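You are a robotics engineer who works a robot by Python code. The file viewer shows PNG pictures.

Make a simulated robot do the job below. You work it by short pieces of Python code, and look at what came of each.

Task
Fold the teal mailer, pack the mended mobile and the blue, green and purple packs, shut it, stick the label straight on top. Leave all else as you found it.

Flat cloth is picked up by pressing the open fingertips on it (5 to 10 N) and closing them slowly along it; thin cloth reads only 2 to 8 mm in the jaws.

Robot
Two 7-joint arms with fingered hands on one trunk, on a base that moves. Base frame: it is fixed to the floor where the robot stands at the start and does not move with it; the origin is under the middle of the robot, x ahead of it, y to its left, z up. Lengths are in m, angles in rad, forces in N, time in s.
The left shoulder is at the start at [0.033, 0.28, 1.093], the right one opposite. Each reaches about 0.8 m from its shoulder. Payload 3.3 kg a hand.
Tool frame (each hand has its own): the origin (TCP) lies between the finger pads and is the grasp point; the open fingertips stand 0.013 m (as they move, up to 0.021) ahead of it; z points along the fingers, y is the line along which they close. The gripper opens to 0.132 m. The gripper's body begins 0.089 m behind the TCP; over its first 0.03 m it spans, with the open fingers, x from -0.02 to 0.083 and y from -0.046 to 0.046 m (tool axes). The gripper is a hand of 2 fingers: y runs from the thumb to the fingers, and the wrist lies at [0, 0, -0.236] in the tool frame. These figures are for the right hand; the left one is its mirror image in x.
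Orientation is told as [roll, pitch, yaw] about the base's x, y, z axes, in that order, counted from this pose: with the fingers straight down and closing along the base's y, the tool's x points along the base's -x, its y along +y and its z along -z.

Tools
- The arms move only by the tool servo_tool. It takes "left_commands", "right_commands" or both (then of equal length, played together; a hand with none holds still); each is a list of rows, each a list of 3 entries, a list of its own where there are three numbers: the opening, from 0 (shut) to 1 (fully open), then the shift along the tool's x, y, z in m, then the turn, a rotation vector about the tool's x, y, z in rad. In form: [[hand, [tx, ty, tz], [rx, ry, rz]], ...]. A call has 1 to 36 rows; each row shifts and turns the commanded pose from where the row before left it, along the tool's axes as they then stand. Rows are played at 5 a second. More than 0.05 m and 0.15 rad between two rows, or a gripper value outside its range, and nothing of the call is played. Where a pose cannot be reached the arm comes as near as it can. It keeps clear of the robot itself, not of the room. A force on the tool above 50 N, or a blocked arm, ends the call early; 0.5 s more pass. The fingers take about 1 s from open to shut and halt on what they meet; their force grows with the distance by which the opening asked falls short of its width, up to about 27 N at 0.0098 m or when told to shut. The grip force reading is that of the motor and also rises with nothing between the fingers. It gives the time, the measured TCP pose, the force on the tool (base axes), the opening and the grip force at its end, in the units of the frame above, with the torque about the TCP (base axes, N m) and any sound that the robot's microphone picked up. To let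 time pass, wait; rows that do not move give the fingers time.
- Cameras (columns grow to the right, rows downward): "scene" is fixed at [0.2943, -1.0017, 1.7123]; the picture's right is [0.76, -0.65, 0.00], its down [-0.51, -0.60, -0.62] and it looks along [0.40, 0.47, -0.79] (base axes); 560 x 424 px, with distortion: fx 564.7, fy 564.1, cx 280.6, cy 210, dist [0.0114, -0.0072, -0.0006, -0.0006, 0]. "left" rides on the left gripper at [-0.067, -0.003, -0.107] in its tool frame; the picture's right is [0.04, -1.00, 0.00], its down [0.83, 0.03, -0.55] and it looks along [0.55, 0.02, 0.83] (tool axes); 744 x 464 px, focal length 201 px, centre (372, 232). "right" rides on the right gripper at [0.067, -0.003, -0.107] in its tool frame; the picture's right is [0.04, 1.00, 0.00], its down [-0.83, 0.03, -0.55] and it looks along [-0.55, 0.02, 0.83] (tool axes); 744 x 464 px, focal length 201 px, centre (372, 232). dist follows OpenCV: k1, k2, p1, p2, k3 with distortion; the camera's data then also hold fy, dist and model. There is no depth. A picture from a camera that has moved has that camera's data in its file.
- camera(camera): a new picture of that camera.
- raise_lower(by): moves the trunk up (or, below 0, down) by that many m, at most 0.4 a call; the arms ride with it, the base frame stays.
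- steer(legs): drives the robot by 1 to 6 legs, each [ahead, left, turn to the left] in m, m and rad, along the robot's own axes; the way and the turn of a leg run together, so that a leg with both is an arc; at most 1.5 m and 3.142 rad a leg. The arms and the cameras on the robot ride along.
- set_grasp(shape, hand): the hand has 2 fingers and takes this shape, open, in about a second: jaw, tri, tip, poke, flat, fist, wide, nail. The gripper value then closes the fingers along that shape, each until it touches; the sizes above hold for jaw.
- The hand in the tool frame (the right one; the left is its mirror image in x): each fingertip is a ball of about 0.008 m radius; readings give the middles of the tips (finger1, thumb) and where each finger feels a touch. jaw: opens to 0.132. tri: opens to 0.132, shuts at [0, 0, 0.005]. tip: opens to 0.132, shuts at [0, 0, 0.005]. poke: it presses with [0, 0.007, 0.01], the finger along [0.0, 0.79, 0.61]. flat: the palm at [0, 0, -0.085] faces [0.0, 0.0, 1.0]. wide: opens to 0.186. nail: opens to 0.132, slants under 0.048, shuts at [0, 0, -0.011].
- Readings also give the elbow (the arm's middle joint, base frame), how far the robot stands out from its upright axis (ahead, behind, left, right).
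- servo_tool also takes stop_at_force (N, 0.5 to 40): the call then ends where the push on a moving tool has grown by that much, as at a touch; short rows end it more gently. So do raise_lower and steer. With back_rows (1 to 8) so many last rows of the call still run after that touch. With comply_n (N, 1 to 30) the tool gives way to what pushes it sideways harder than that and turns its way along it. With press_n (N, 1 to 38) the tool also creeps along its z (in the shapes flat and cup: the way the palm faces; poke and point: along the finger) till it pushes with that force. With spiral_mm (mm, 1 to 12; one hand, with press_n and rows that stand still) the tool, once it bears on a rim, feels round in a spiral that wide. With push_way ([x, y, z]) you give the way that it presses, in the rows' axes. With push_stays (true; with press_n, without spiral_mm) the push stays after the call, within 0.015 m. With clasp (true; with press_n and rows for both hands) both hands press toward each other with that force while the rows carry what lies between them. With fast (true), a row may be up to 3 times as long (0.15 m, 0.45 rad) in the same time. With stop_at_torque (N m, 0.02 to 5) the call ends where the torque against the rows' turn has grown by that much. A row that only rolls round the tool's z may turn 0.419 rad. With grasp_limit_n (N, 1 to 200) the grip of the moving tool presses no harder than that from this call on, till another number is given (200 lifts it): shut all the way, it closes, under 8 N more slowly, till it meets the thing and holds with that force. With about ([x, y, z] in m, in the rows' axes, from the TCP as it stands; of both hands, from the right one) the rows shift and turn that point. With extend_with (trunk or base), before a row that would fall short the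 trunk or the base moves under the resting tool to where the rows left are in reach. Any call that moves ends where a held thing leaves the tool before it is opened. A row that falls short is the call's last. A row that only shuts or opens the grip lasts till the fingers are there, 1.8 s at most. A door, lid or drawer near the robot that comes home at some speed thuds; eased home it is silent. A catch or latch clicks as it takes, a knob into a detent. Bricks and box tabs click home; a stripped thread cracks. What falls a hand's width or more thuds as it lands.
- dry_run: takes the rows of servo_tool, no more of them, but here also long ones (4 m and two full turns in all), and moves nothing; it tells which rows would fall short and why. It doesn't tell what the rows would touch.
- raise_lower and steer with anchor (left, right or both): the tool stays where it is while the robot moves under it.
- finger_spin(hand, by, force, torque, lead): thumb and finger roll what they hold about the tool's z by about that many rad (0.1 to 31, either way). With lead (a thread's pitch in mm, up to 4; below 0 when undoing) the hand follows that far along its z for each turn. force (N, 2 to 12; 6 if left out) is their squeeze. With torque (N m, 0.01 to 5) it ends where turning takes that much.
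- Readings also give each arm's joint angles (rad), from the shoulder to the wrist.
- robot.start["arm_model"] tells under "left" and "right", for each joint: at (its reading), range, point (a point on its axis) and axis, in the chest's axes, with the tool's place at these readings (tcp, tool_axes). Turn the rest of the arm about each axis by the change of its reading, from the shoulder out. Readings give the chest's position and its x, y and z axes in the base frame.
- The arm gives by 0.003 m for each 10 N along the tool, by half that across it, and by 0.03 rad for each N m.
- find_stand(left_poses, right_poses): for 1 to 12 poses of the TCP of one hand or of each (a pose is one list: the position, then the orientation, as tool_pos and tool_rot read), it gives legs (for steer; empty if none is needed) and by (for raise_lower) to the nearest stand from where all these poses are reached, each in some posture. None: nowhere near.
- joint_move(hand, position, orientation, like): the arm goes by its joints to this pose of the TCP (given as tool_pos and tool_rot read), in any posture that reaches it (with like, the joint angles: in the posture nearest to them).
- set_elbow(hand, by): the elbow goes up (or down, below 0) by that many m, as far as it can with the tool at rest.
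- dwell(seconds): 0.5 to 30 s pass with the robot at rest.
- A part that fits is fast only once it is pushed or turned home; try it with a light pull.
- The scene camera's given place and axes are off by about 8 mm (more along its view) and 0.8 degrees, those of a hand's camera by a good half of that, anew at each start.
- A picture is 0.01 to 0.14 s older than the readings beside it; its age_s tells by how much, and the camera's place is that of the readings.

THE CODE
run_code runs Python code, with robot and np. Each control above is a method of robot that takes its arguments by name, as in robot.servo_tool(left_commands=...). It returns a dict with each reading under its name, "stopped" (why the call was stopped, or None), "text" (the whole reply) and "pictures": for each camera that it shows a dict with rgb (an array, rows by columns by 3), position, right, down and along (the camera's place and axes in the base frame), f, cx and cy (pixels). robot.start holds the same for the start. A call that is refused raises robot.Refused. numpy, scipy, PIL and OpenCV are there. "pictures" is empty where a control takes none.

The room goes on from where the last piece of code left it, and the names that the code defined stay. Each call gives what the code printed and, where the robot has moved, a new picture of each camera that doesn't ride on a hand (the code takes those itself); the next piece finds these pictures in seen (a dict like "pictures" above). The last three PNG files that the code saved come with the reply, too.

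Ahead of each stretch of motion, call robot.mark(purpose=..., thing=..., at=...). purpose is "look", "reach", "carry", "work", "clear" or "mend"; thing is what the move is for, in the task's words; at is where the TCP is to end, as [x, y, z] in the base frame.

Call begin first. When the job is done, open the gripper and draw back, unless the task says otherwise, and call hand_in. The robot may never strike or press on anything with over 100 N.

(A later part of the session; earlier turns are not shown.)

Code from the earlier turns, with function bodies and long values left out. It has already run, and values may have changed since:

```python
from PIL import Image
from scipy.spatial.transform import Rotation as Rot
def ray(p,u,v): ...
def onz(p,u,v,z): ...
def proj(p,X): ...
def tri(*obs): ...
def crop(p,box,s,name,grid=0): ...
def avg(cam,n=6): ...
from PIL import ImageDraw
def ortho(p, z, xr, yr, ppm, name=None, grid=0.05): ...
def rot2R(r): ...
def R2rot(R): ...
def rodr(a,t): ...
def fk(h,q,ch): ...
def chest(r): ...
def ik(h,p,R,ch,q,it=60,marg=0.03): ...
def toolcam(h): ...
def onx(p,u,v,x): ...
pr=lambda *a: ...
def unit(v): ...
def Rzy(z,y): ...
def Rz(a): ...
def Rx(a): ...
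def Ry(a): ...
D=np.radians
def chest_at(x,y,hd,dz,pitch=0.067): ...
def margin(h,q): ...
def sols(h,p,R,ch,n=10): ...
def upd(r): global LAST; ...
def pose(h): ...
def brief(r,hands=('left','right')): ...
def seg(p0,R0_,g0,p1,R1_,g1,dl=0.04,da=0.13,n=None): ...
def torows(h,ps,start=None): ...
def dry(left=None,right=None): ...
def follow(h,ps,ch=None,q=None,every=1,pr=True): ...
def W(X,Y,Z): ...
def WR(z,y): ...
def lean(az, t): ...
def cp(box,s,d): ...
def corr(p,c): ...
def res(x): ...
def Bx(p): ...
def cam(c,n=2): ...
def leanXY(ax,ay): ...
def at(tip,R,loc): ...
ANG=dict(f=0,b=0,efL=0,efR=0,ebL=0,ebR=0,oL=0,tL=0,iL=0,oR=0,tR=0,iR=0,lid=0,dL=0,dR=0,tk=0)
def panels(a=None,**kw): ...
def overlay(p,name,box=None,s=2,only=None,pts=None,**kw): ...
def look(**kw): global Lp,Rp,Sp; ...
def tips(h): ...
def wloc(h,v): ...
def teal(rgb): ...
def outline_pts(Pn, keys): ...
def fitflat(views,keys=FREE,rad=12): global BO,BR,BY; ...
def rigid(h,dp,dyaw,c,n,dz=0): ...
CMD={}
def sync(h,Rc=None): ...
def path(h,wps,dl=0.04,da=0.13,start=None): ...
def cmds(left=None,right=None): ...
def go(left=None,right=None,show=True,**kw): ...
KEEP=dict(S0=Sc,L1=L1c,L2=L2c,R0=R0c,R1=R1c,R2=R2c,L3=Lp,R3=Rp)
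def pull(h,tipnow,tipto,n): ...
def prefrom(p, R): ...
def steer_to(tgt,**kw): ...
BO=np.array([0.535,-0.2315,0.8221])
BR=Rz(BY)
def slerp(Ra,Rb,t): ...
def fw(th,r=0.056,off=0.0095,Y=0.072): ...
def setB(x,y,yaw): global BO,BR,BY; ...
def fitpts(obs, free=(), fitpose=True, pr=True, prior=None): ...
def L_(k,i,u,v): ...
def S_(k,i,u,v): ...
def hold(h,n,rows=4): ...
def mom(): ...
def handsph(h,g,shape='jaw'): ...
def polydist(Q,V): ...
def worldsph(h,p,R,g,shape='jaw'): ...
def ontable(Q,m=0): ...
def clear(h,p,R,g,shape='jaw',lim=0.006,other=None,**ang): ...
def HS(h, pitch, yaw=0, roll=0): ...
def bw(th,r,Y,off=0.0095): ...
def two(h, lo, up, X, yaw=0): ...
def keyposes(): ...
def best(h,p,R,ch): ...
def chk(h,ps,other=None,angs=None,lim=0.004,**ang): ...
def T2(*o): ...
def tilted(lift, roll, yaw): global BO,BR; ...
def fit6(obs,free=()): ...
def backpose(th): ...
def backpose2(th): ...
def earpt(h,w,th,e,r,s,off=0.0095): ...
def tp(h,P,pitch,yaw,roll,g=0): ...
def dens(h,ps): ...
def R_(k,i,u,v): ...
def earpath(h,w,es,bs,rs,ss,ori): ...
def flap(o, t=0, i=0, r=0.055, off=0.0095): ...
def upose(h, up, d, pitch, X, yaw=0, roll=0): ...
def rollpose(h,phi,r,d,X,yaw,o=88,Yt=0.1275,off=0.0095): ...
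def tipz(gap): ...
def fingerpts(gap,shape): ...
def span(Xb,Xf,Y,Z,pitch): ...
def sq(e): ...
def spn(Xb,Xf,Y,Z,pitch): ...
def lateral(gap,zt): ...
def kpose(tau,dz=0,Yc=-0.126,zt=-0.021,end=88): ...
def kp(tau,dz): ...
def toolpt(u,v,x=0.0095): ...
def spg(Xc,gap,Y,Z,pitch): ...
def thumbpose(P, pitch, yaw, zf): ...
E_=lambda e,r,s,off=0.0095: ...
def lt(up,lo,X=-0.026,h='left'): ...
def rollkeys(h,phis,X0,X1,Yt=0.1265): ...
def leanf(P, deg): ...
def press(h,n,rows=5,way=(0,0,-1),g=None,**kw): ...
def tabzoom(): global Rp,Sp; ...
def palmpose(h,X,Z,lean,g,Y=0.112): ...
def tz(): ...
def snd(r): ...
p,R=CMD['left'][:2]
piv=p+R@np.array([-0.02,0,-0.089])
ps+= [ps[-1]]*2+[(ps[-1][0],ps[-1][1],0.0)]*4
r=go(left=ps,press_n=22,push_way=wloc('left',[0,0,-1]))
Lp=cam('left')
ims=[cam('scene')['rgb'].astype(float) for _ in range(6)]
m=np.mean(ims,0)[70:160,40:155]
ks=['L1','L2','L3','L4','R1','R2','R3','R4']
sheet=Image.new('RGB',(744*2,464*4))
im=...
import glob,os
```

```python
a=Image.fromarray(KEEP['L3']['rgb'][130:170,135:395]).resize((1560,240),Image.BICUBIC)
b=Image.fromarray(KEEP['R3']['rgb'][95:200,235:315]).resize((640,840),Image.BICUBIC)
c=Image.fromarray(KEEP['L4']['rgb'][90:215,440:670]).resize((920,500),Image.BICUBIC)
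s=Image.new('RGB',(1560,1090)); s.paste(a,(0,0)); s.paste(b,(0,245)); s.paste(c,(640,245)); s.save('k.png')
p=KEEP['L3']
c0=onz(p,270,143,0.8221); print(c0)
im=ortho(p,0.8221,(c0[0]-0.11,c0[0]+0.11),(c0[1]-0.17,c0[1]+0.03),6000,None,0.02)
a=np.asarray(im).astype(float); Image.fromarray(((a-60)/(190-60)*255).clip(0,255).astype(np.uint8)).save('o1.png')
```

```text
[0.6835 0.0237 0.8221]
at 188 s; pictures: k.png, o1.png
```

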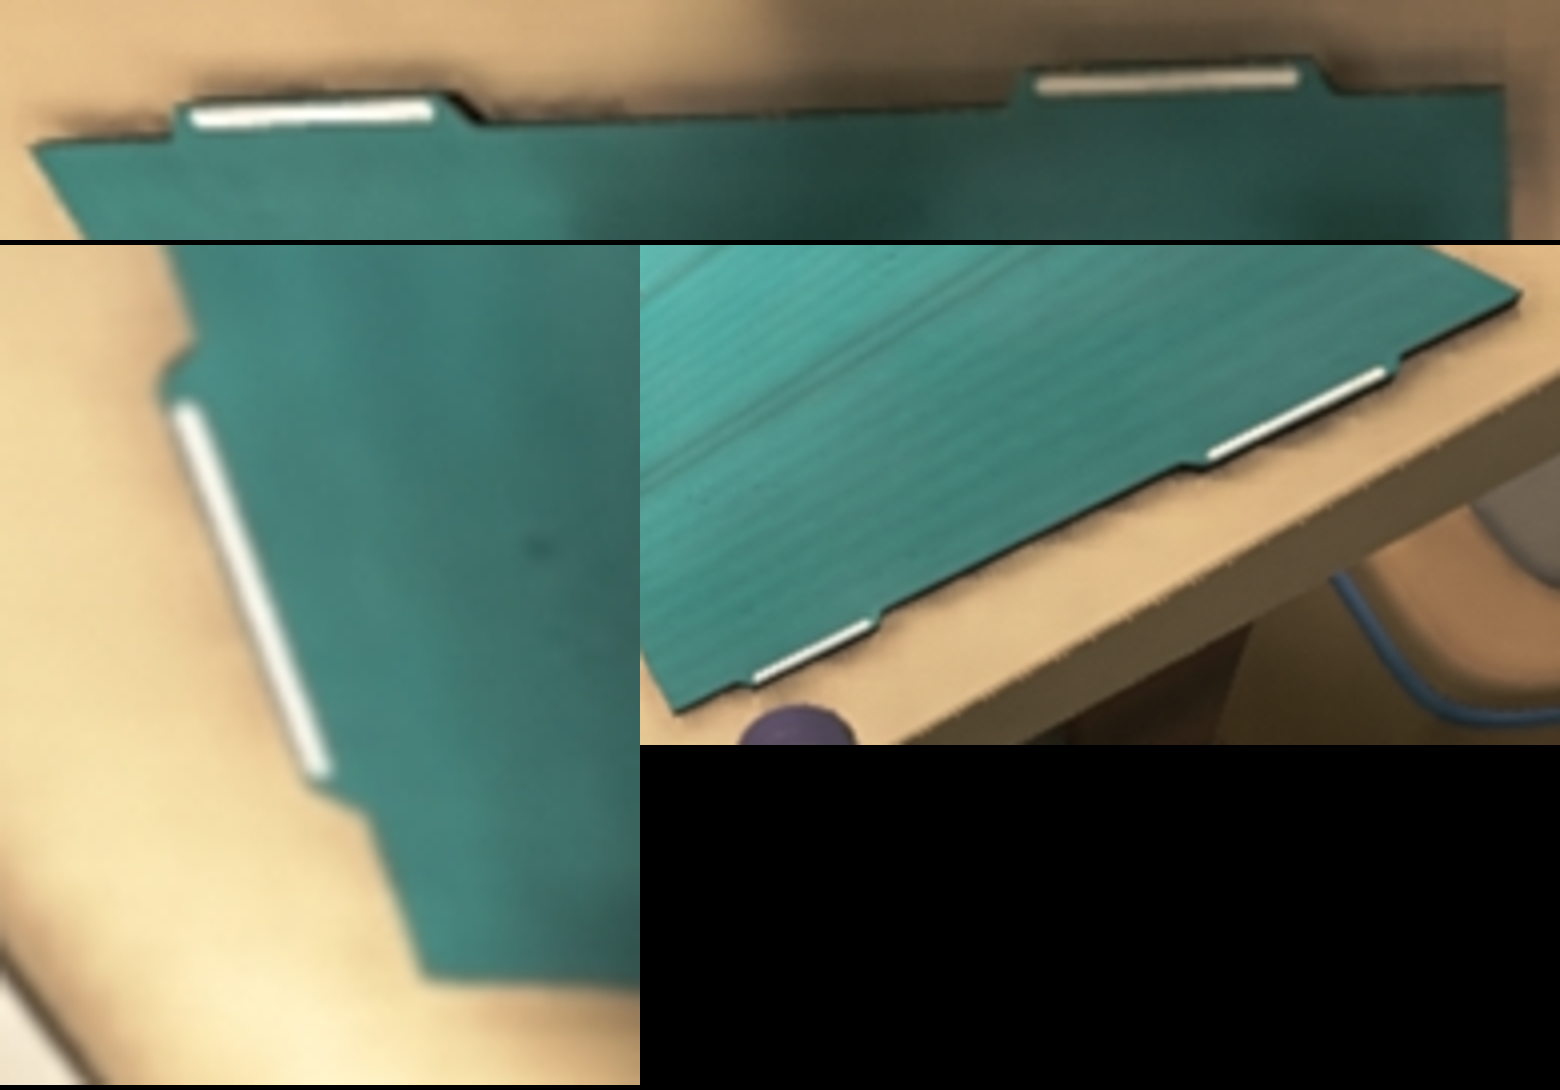

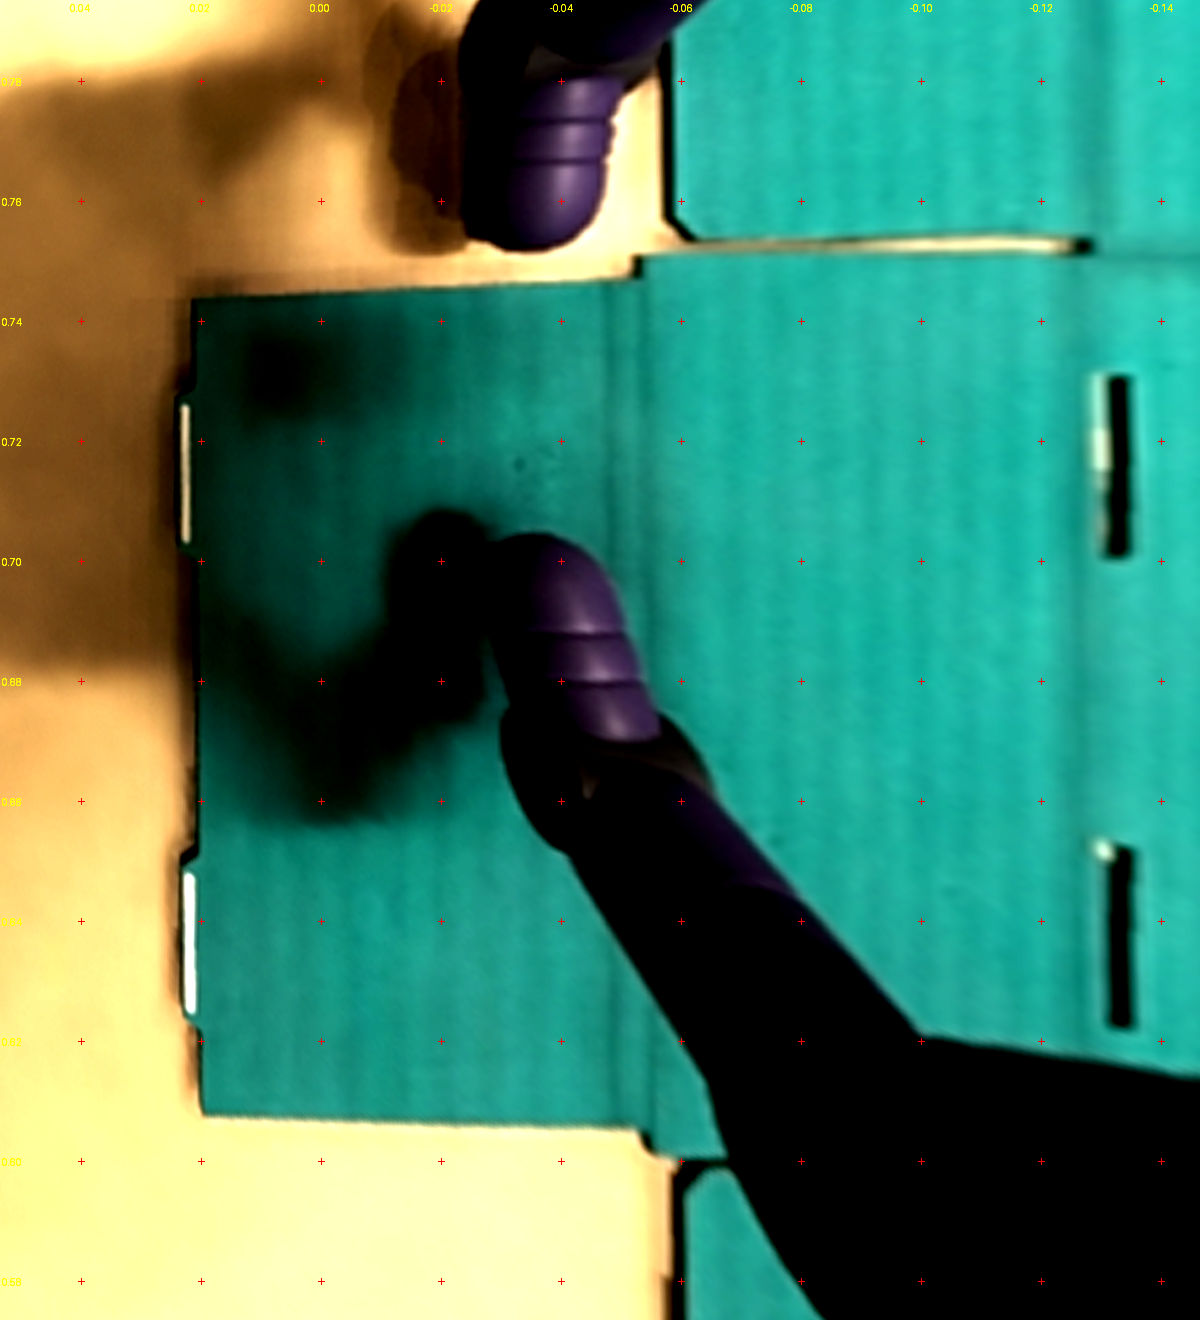

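```python
import re
def toolpt(u,v,x=-0.009):
    o=np.array([-0.067,-0.003,-0.107]); d=np.array([0.55,0.02,0.83])+np.array([0.04,-1,0])*(u-372)/201+np.array([0.83,0.03,-0.55])*(v-232)/201
    return (o+d*(x-o[0])/d[0]).round(4)
for nm,(u,v) in dict(fk=(515,528),fk2=(620,455),ftip=(685,450),fpad_hi=(572,560),fpad_lo=(556,765),fout_hi=(475,555),fout_lo=(412,760),tk=(930,512),tk2=(815,455),tpad_hi=(880,560),tpad_lo=(858,725)).items():
    print(nm,toolpt(u/2,v/2,-0.009),toolpt(u/2,v/2,0))
```

```text
fk [-0.009   0.0493 -0.0417] [ 0.      0.0574 -0.0316]
fk2 [-0.009   0.0336 -0.0129] [0.     0.0393 0.0017]
ftip [-0.009   0.0157 -0.0114] [0.     0.0186 0.0034]
fpad_hi [-0.009   0.0331 -0.0516] [ 0.      0.0387 -0.043 ]
fpad_lo [-0.009   0.0227 -0.086 ] [ 0.      0.0266 -0.0827]
fout_hi [-0.009   0.0538 -0.0495] [ 0.      0.0626 -0.0405]
fout_lo [-0.009   0.0416 -0.0851] [ 0.      0.0485 -0.0818]
tk [-0.009  -0.0411 -0.0406] [ 0.     -0.0471 -0.0303]
tk2 [-0.009  -0.0199 -0.0163] [ 0.     -0.0226 -0.0022]
tpad_hi [-0.009  -0.0267 -0.0538] [ 0.     -0.0304 -0.0455]
tpad_lo [-0.009  -0.0159 -0.0821] [ 0.     -0.0179 -0.0782]
at 188 s; pictures: none, as the robot has not moved
```

```python
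def hookR(h,lean,rho):
    s=1 if h=='left' else -1
    z0=np.array([np.sin(D(lean)),0,-np.cos(D(lean))]); y0=np.array([0,-s,0.])
    z=z0*np.cos(D(rho))+y0*np.sin(D(rho)); y=y0*np.cos(D(rho))-z0*np.sin(D(rho))
    return WR(z,y)
def hook(h,X,Z,lean,rho,g,Y=0.0995,ft=(0,0.0125,0.002)):
    s=1 if h=='left' else -1; R=hookR(h,lean,rho)
    return at(W(X,s*Y,Z),R,list(ft)),R,g
def edge_gap(h,P,Ye=0.1095,Ze=0.0718):
    # clearance of the finger's first link and of the palm from a top edge along X
    s=1 if h=='left' else -1; p,R,g=P; out=[]
    for a,b,r_ in (((0,0.0335,-0.084),(0,0.0455,-0.041),0.0125),((0,-0.025,-0.106),(0,0.025,-0.106),0.021),((0,-0.0335,-0.084),(0,-0.0455,-0.041),0.0125)):
        t=np.linspace(0,1,40)[:,None]; Q=(p+(np.array(a)*(1-t)+np.array(b)*t)@R.T-BO)@BR
        d=np.hypot(s*Q[:,1]-Ye,Q[:,2]-Ze)-r_-0.001; i=d.argmin(); out.append((round(float(d[i])*1000,1),round(float(Q[i,0]),3),round(float(t[i,0]),2)))
    return out
for lean in (30,40):
  for rho in (24,28,32):
    for Z in (0.02,0.025,0.03,0.035):
        P=hook('left',0.025,Z,lean,rho,0.2); print(lean,rho,Z,edge_gap('left',P),edge_gap('left',P,0.1165,0.0714)[0],'thumb',Bx(P[0]+P[1]@np.array([0,-0.0175,0.003])).round(3))
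```

```text
30 24 0.02 [(-1.4, -0.01, 0.51), (22.2, -0.027, 1.0), (52.5, 0.001, 0.28)] (4.0, -0.011, 0.41) thumb [0.032 0.126 0.009]
30 24 0.025 [(2.1, -0.008, 0.59), (26.6, -0.027, 1.0), (51.7, 0.004, 0.41)] (7.4, -0.01, 0.49) thumb [0.032 0.126 0.014]
30 24 0.03 [(5.5, -0.007, 0.69), (31.1, -0.027, 1.0), (50.9, 0.007, 0.54)] (10.9, -0.008, 0.59) thumb [0.032 0.126 0.019]
30 24 0.035 [(9.0, -0.005, 0.77), (35.6, -0.027, 1.0), (50.0, 0.01, 0.67)] (14.3, -0.007, 0.67) thumb [0.032 0.126 0.024]
30 28 0.02 [(-4.8, -0.009, 0.56), (24.5, -0.026, 1.0), (56.5, 0.005, 0.33)] (0.2, -0.01, 0.46) thumb [0.032 0.126 0.007]
30 28 0.025 [(-1.1, -0.007, 0.67), (28.5, -0.026, 1.0), (55.2, 0.008, 0.46)] (3.9, -0.009, 0.54) thumb [0.032 0.126 0.012]
30 28 0.03 [(2.6, -0.006, 0.74), (32.6, -0.026, 1.0), (54.0, 0.011, 0.59)] (7.6, -0.008, 0.62) thumb [0.032 0.126 0.017]
30 28 0.035 [(6.3, -0.005, 0.82), (36.9, -0.026, 1.0), (52.8, 0.013, 0.69)] (11.3, -0.007, 0.69) thumb [0.032 0.126 0.022]
30 32 0.02 [(-8.1, -0.007, 0.64), (27.5, -0.024, 1.0), (60.3, 0.009, 0.38)] (-3.4, -0.009, 0.51) thumb [0.033 0.124 0.005]
30 32 0.025 [(-4.1, -0.006, 0.72), (31.0, -0.024, 1.0), (58.6, 0.011, 0.49)] (0.5, -0.008, 0.59) thumb [0.033 0.124 0.01 ]
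30 32 0.03 [(-0.2, -0.005, 0.79), (34.7, -0.024, 1.0), (57.0, 0.014, 0.62)] (4.4, -0.007, 0.67) thumb [0.033 0.124 0.015]
30 32 0.035 [(3.7, -0.004, 0.87), (38.6, -0.024, 1.0), (55.4, 0.017, 0.74)] (8.4, -0.006, 0.74) thumb [0.033 0.124 0.02 ]
40 24 0.02 [(-6.5, -0.023, 0.36), (13.7, -0.042, 1.0), (53.4, -0.008, 0.21)] (-1.4, -0.025, 0.26) thumb [0.033 0.126 0.01 ]
40 24 0.025 [(-2.8, -0.021, 0.46), (17.7, -0.042, 1.0), (52.5, -0.004, 0.33)] (2.2, -0.024, 0.33) thumb [0.033 0.126 0.015]
40 24 0.03 [(0.9, -0.019, 0.54), (21.9, -0.042, 1.0), (51.5, 0.0, 0.49)] (5.9, -0.022, 0.41) thumb [0.033 0.126 0.02 ]
40 24 0.035 [(4.5, -0.017, 0.64), (26.2, -0.042, 1.0), (50.6, 0.004, 0.62)] (9.6, -0.02, 0.51) thumb [0.033 0.126 0.025]
40 28 0.02 [(-10.1, -0.021, 0.46), (17.3, -0.04, 1.0), (57.5, -0.002, 0.28)] (-5.4, -0.023, 0.33) thumb [0.035 0.126 0.009]
40 28 0.025 [(-6.2, -0.019, 0.54), (20.7, -0.04, 1.0), (56.2, 0.002, 0.41)] (-1.5, -0.022, 0.41) thumb [0.035 0.126 0.014]
40 28 0.03 [(-2.3, -0.017, 0.62), (24.5, -0.04, 1.0), (54.8, 0.006, 0.56)] (2.4, -0.02, 0.49) thumb [0.035 0.126 0.019]
40 28 0.035 [(1.6, -0.016, 0.69), (28.4, -0.04, 1.0), (53.4, 0.009, 0.69)] (6.3, -0.018, 0.56) thumb [0.035 0.126 0.024]
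40 32 0.02 [(-13.3, -0.019, 0.54), (21.5, -0.038, 1.0), (61.4, 0.004, 0.38)] (-9.0, -0.021, 0.41) thumb [0.036 0.124 0.007]
40 32 0.025 [(-9.3, -0.017, 0.62), (24.4, -0.038, 1.0), (59.6, 0.008, 0.51)] (-4.9, -0.02, 0.49) thumb [0.036 0.124 0.012]
40 32 0.03 [(-5.2, -0.016, 0.69), (27.6, -0.038, 1.0), (57.8, 0.011, 0.64)] (-0.8, -0.019, 0.54) thumb [0.036 0.124 0.017]
40 32 0.035 [(-1.1, -0.015, 0.74), (31.1, -0.038, 1.0), (56.0, 0.015, 0.77)] (3.3, -0.017, 0.62) thumb [0.036 0.124 0.022]
at 188 s; pictures: none, as the robot has not moved
```

```python
KP=[hook('left',0.021,0.022,45,0,0.19,0.100),hook('left',0.022,0.030,42,6,0.19,0.100),hook('left',0.023,0.034,39,13,0.195,0.100),hook('left',0.024,0.035,37,20,0.2,0.100),hook('left',0.025,0.035,35,27,0.205,0.100)]
r=dry(left=KP)
chk('left',KP,angs=[ANG]*5,lim=0.002)
if 'short' not in r['text']:
    robot.mark(purpose='work',thing='teal mailer, left inner wall',at=[float(v) for v in KP[-1][0]])
    r=go(left=KP); snd(r); look(**ANG); tz()
```

```text
DRY 5 every row is in reach
left fingertips at the last pose, as now bent (base frame): [[0.641, -0.054, 0.856], [0.65, -0.04, 0.846]]
t 189.9 stopped: None
  left [0.641, -0.0513, 0.8552] [0.489, 0.642, 2.983] F [-1.2, 1.5, -0.6] gap 0.0236 g 0.0 q [ 1.54  1.02 -2.12  2.1  -0.22 -0.52  0.63]
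  > left_touch: [[0.0005, 0.004, -0.0014], [0.0004, -0.0121, 0.0064]]
  > right_touch: [[-0.0001, 0.0737, -0.0084], [-0.0001, -0.0769, -0.0046]]
  > left joints allow a turn about the tool's z of: [3.665, -2.443]
  err left [-0.0021 -0.      0.0013] 0.04 tips [array([0.022 , 0.1024, 0.0365]), array([0.033 , 0.1261, 0.0241])]
['left_torque: [0.03, -0.03, 0.04]', 'right_torque: [-0.01, -0.01, -0.3]']
at 190 s; pictures: scene, r.png, s.png, r2.png
```

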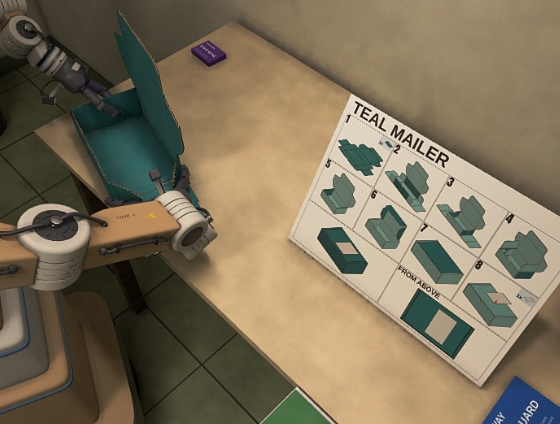

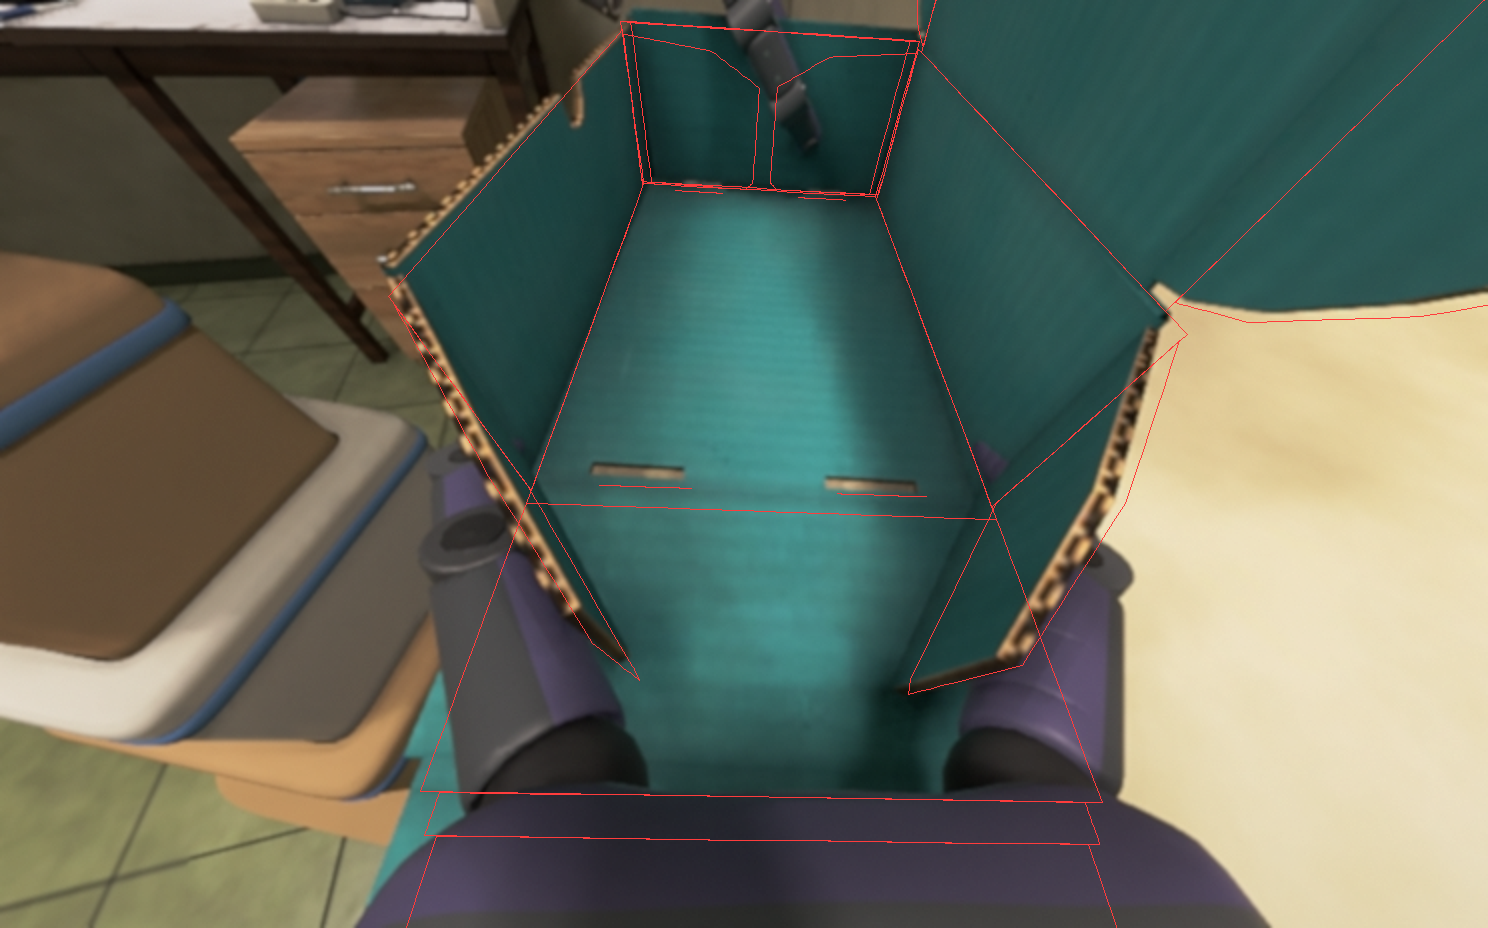

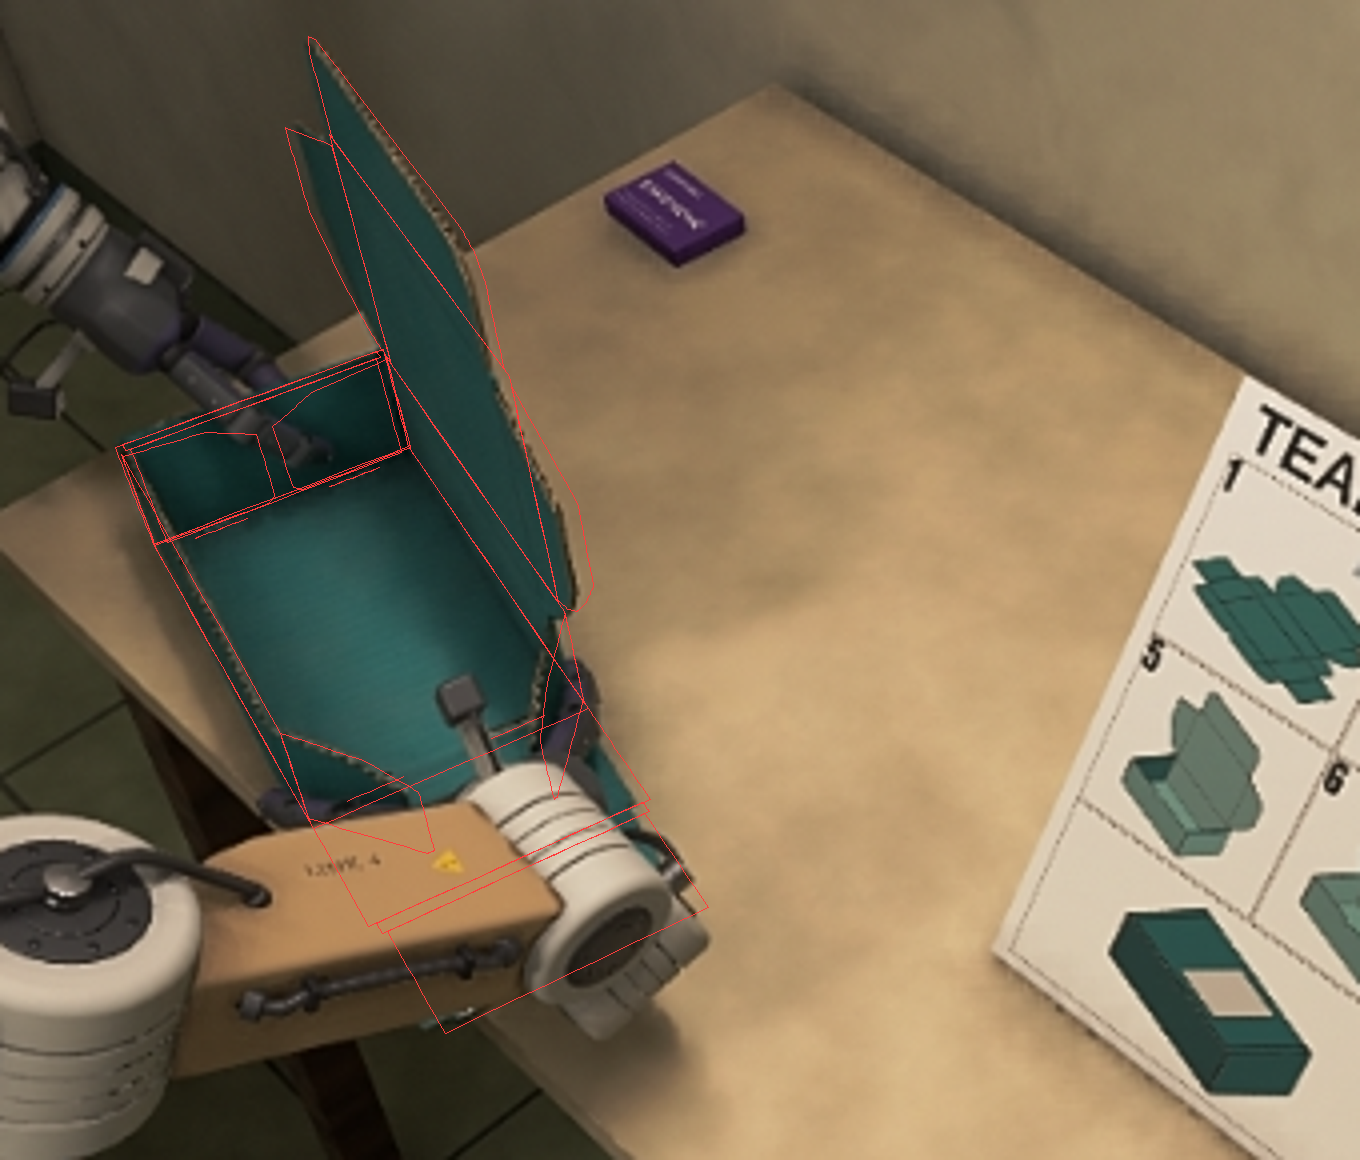

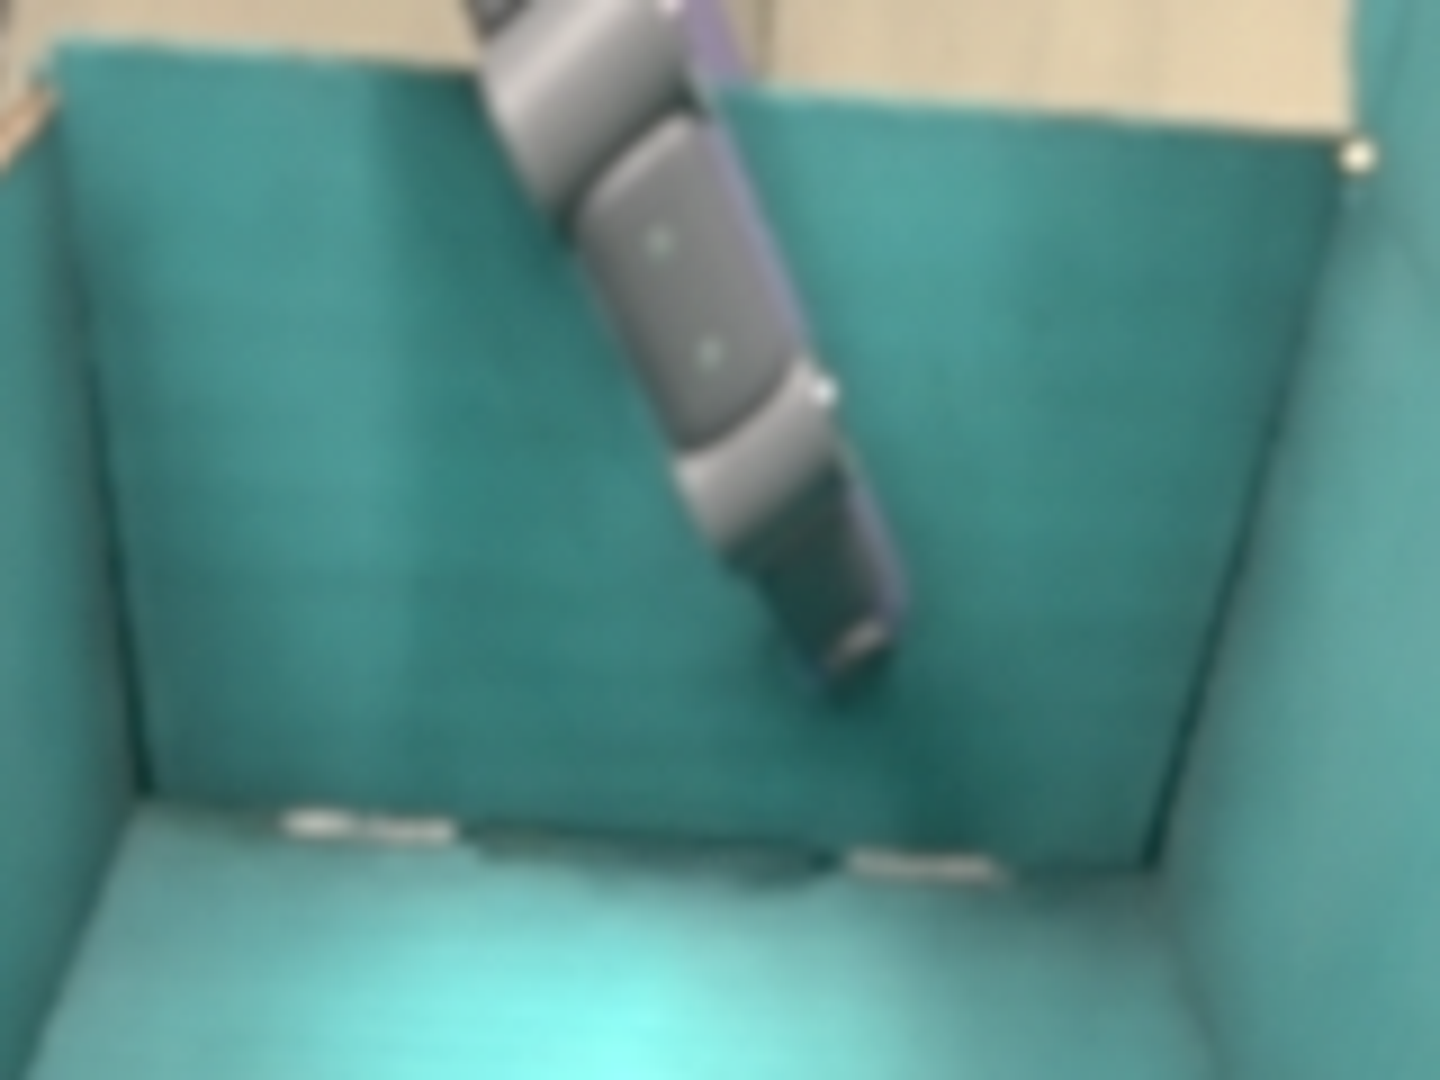

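```python
Lp=cam('left'); print(Bx(Lp['position']))
im=Lp['rgb'].astype(float); im=(255*(im/255*1.4).clip(0,1)**0.7).astype(np.uint8)
Image.fromarray(im).resize((1488,928),Image.BICUBIC).save('l2.png'); overlay(Lp,'l.png',**ANG)
```

```text
[-0.0813  0.1705  0.0637]
at 190 s; pictures: l2.png, l.png
```

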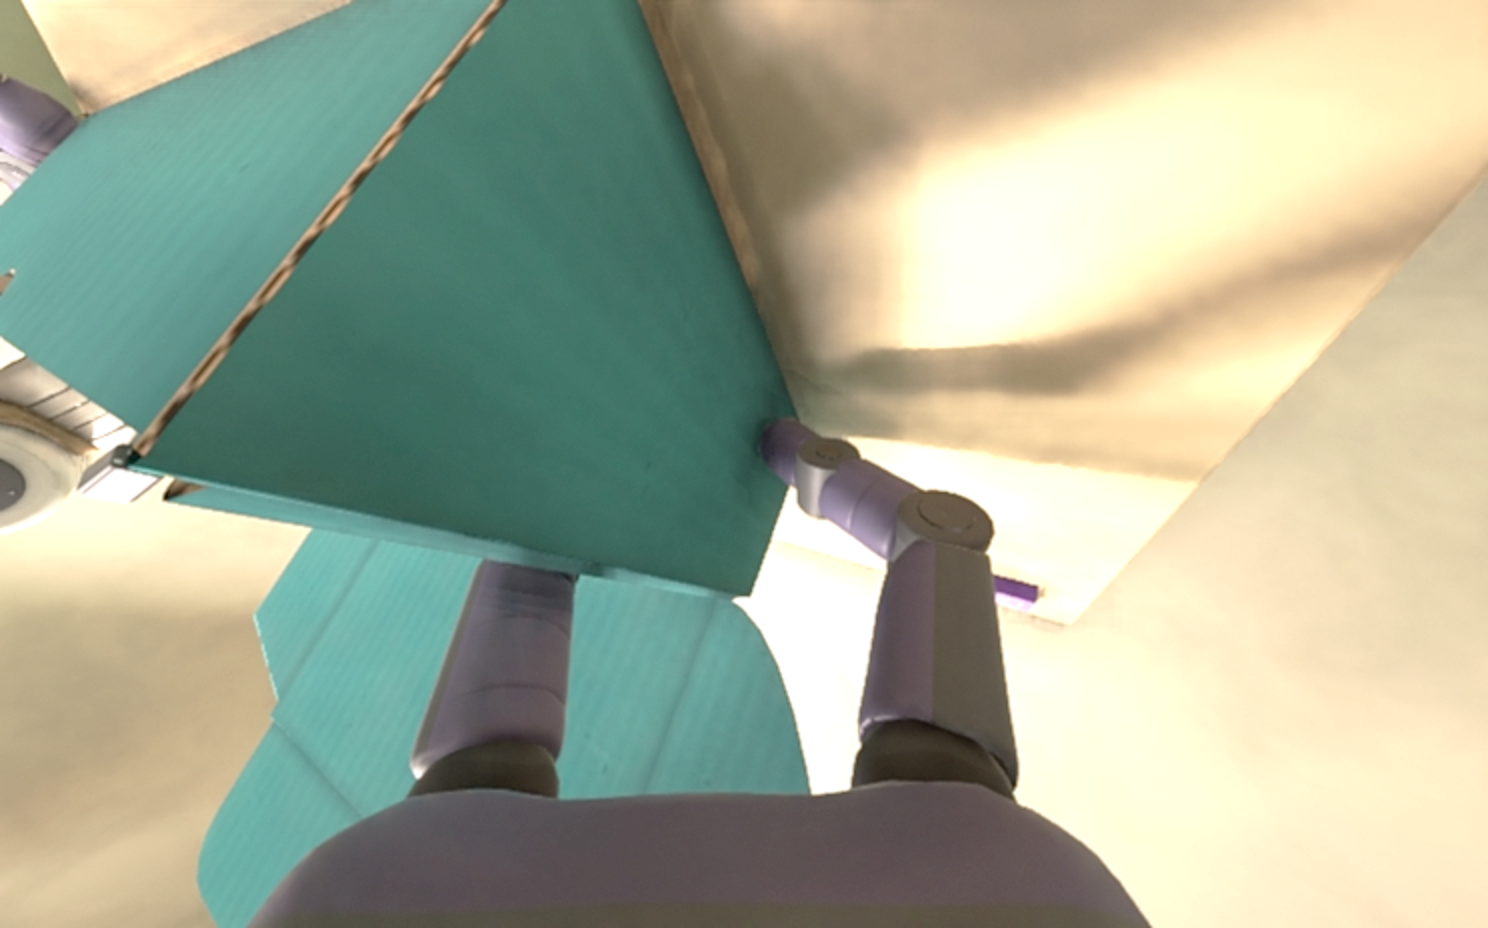

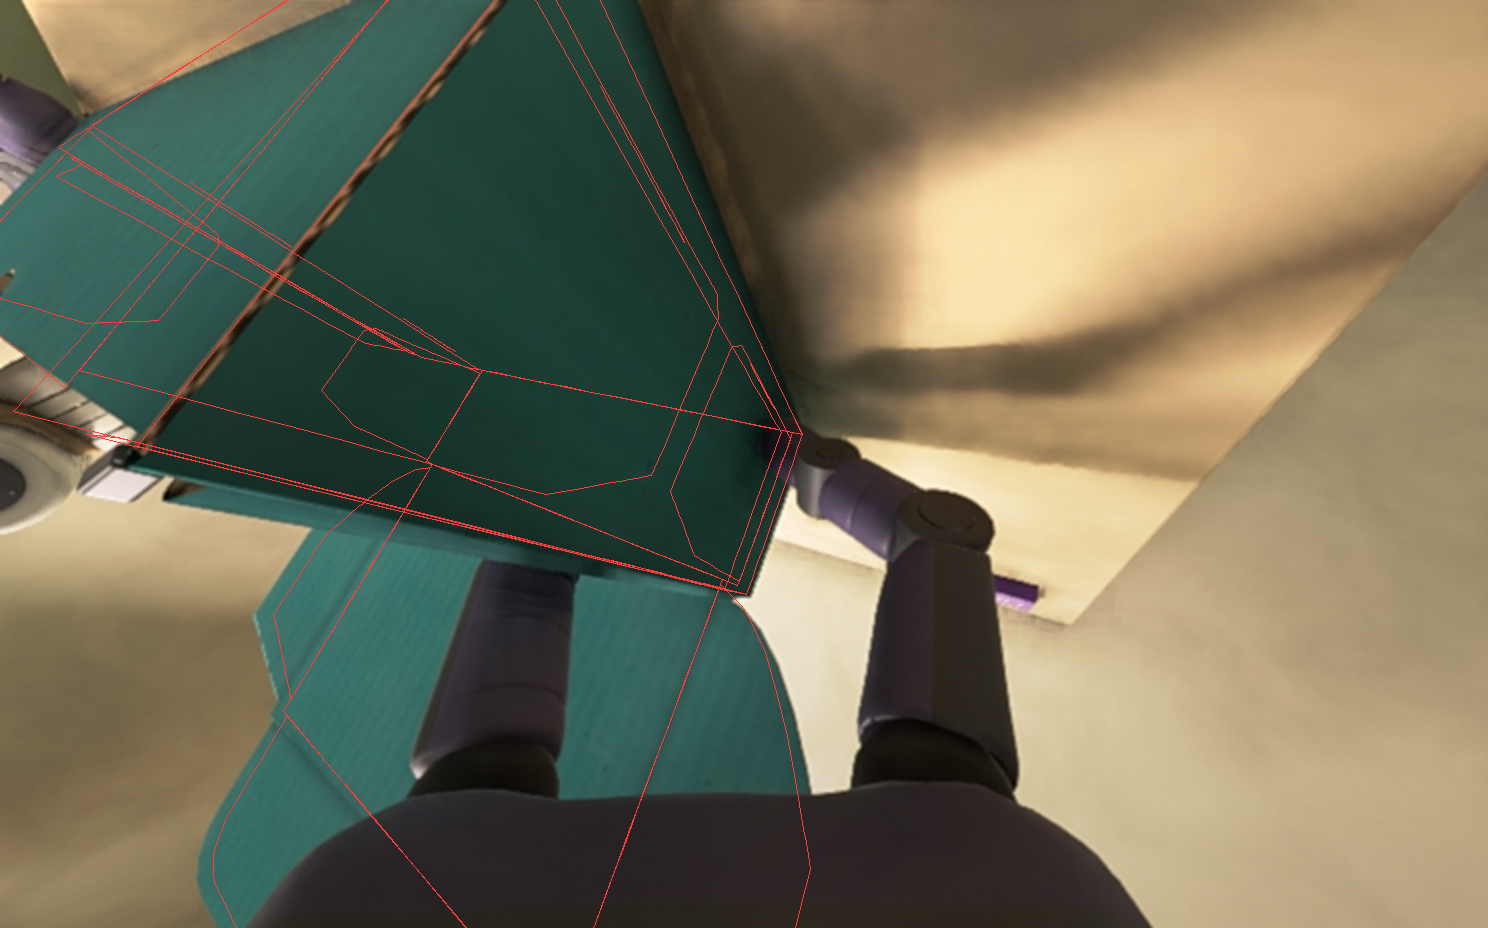

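```python
M=np.mean([cam('left')['rgb'].astype(float) for _ in range(4)],0)
m=M[205:275,40:180]; Image.fromarray((255*(m/255*1.3).clip(0,1)**0.6).astype(np.uint8)).resize((1400,700),Image.BICUBIC).save('l2.png')
def onplane(p,u,v,ax,val):
    o,d=ray(p,u,v); o=Bx(o); d=d@BR; return (o+d*(val-o[ax])/d[ax]).round(4)
for nm,(u,v) in dict(outer_top_front=(70,227),outer_top_back=(374,297),outer_bot=(330,15),outer_bot_back=(401,215),cap=(66,232)).items():
    print(nm,onplane(Lp,u,v,1,0.1205))
for nm,(u,v) in dict(strip_o=(90,239),strip_o2=(102,243),strip_i=(82,250),mid_top=(200,272),mid_o=(200,262)).items():
    print(nm,[onplane(Lp,u,v,1,Y) for Y in (0.1195,0.1165,0.1145)])
```

```text
outer_top_front [-0.0704  0.1205  0.0707]
outer_top_back [0.066  0.1205 0.07  ]
outer_bot [-0.0565  0.1205 -0.0048]
outer_bot_back [0.0626 0.1205 0.0034]
cap [-0.0704  0.1205  0.0715]
strip_o [array([-0.0679,  0.1195,  0.0719]), array([-0.0671,  0.1165,  0.0724]), array([-0.0665,  0.1145,  0.0728])]
strip_o2 [array([-0.0665,  0.1195,  0.0722]), array([-0.0657,  0.1165,  0.0727]), array([-0.0651,  0.1145,  0.073 ])]
strip_i [array([-0.0678,  0.1195,  0.0738]), array([-0.067 ,  0.1165,  0.0744]), array([-0.0665,  0.1145,  0.0748])]
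mid_top [array([-0.051 ,  0.1195,  0.074 ]), array([-0.0492,  0.1165,  0.0746]), array([-0.048 ,  0.1145,  0.075 ])]
mid_o [array([-0.0521,  0.1195,  0.0718]), array([-0.0504,  0.1165,  0.0723]), array([-0.0492,  0.1145,  0.0727])]
at 190 s; pictures: l2.png
```

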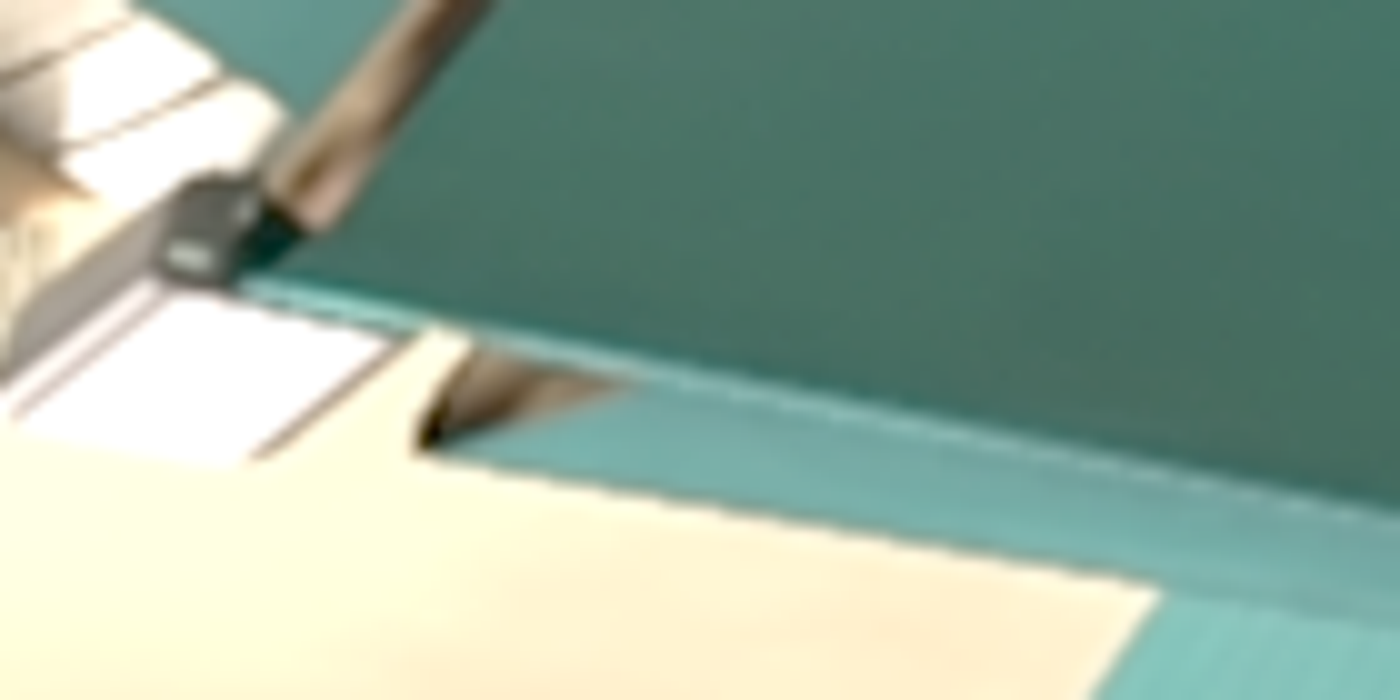

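```python
robot.mark(purpose='work',thing='teal mailer, left tabs',at=[0.641,-0.051,0.846])
r=press('left',25,rows=7); snd(r); tz()
M=np.mean([cam('left')['rgb'].astype(float) for _ in range(3)],0); Lp=cam('left')
Image.fromarray((255*(M/255*1.4).clip(0,1)**0.7).astype(np.uint8)).resize((1488,928),Image.BICUBIC).save('l2.png')
```

```text
t 191.8 stopped: None
  left [0.6433, -0.0525, 0.8394] [0.489, 0.637, 2.992] F [-1.3, 1.1, 23.9] gap 0.024 g 0.0 q [ 1.49  1.   -2.11  2.05 -0.18 -0.52  0.61]
  > left_mean force: [-0.92, 1.81, 14.74]
  > left_touch: [[-0.003, 0.0303, -0.0643], [-0.0004, -0.0134, 0.0058]]
  > right_mean force: [3.04, -0.22, 5.86]
  > right_touch: [[0.0005, 0.0721, -0.0097], [0.0007, -0.0774, -0.0044]]
  > left joints allow a turn about the tool's z of: [3.665, -2.443]
[array([0.0246, 0.1015, 0.0207]), array([0.034 , 0.1253, 0.0085])] [[-0.0004, 0.0104, 0.0004], [-0.0001, -0.0178, 0.0028]]
['left_torque: [0.64, 0.58, 0.36]', 'right_torque: [-0.02, 0.05, -0.27]']
at 192 s; pictures: scene, r2.png, l2.png
```

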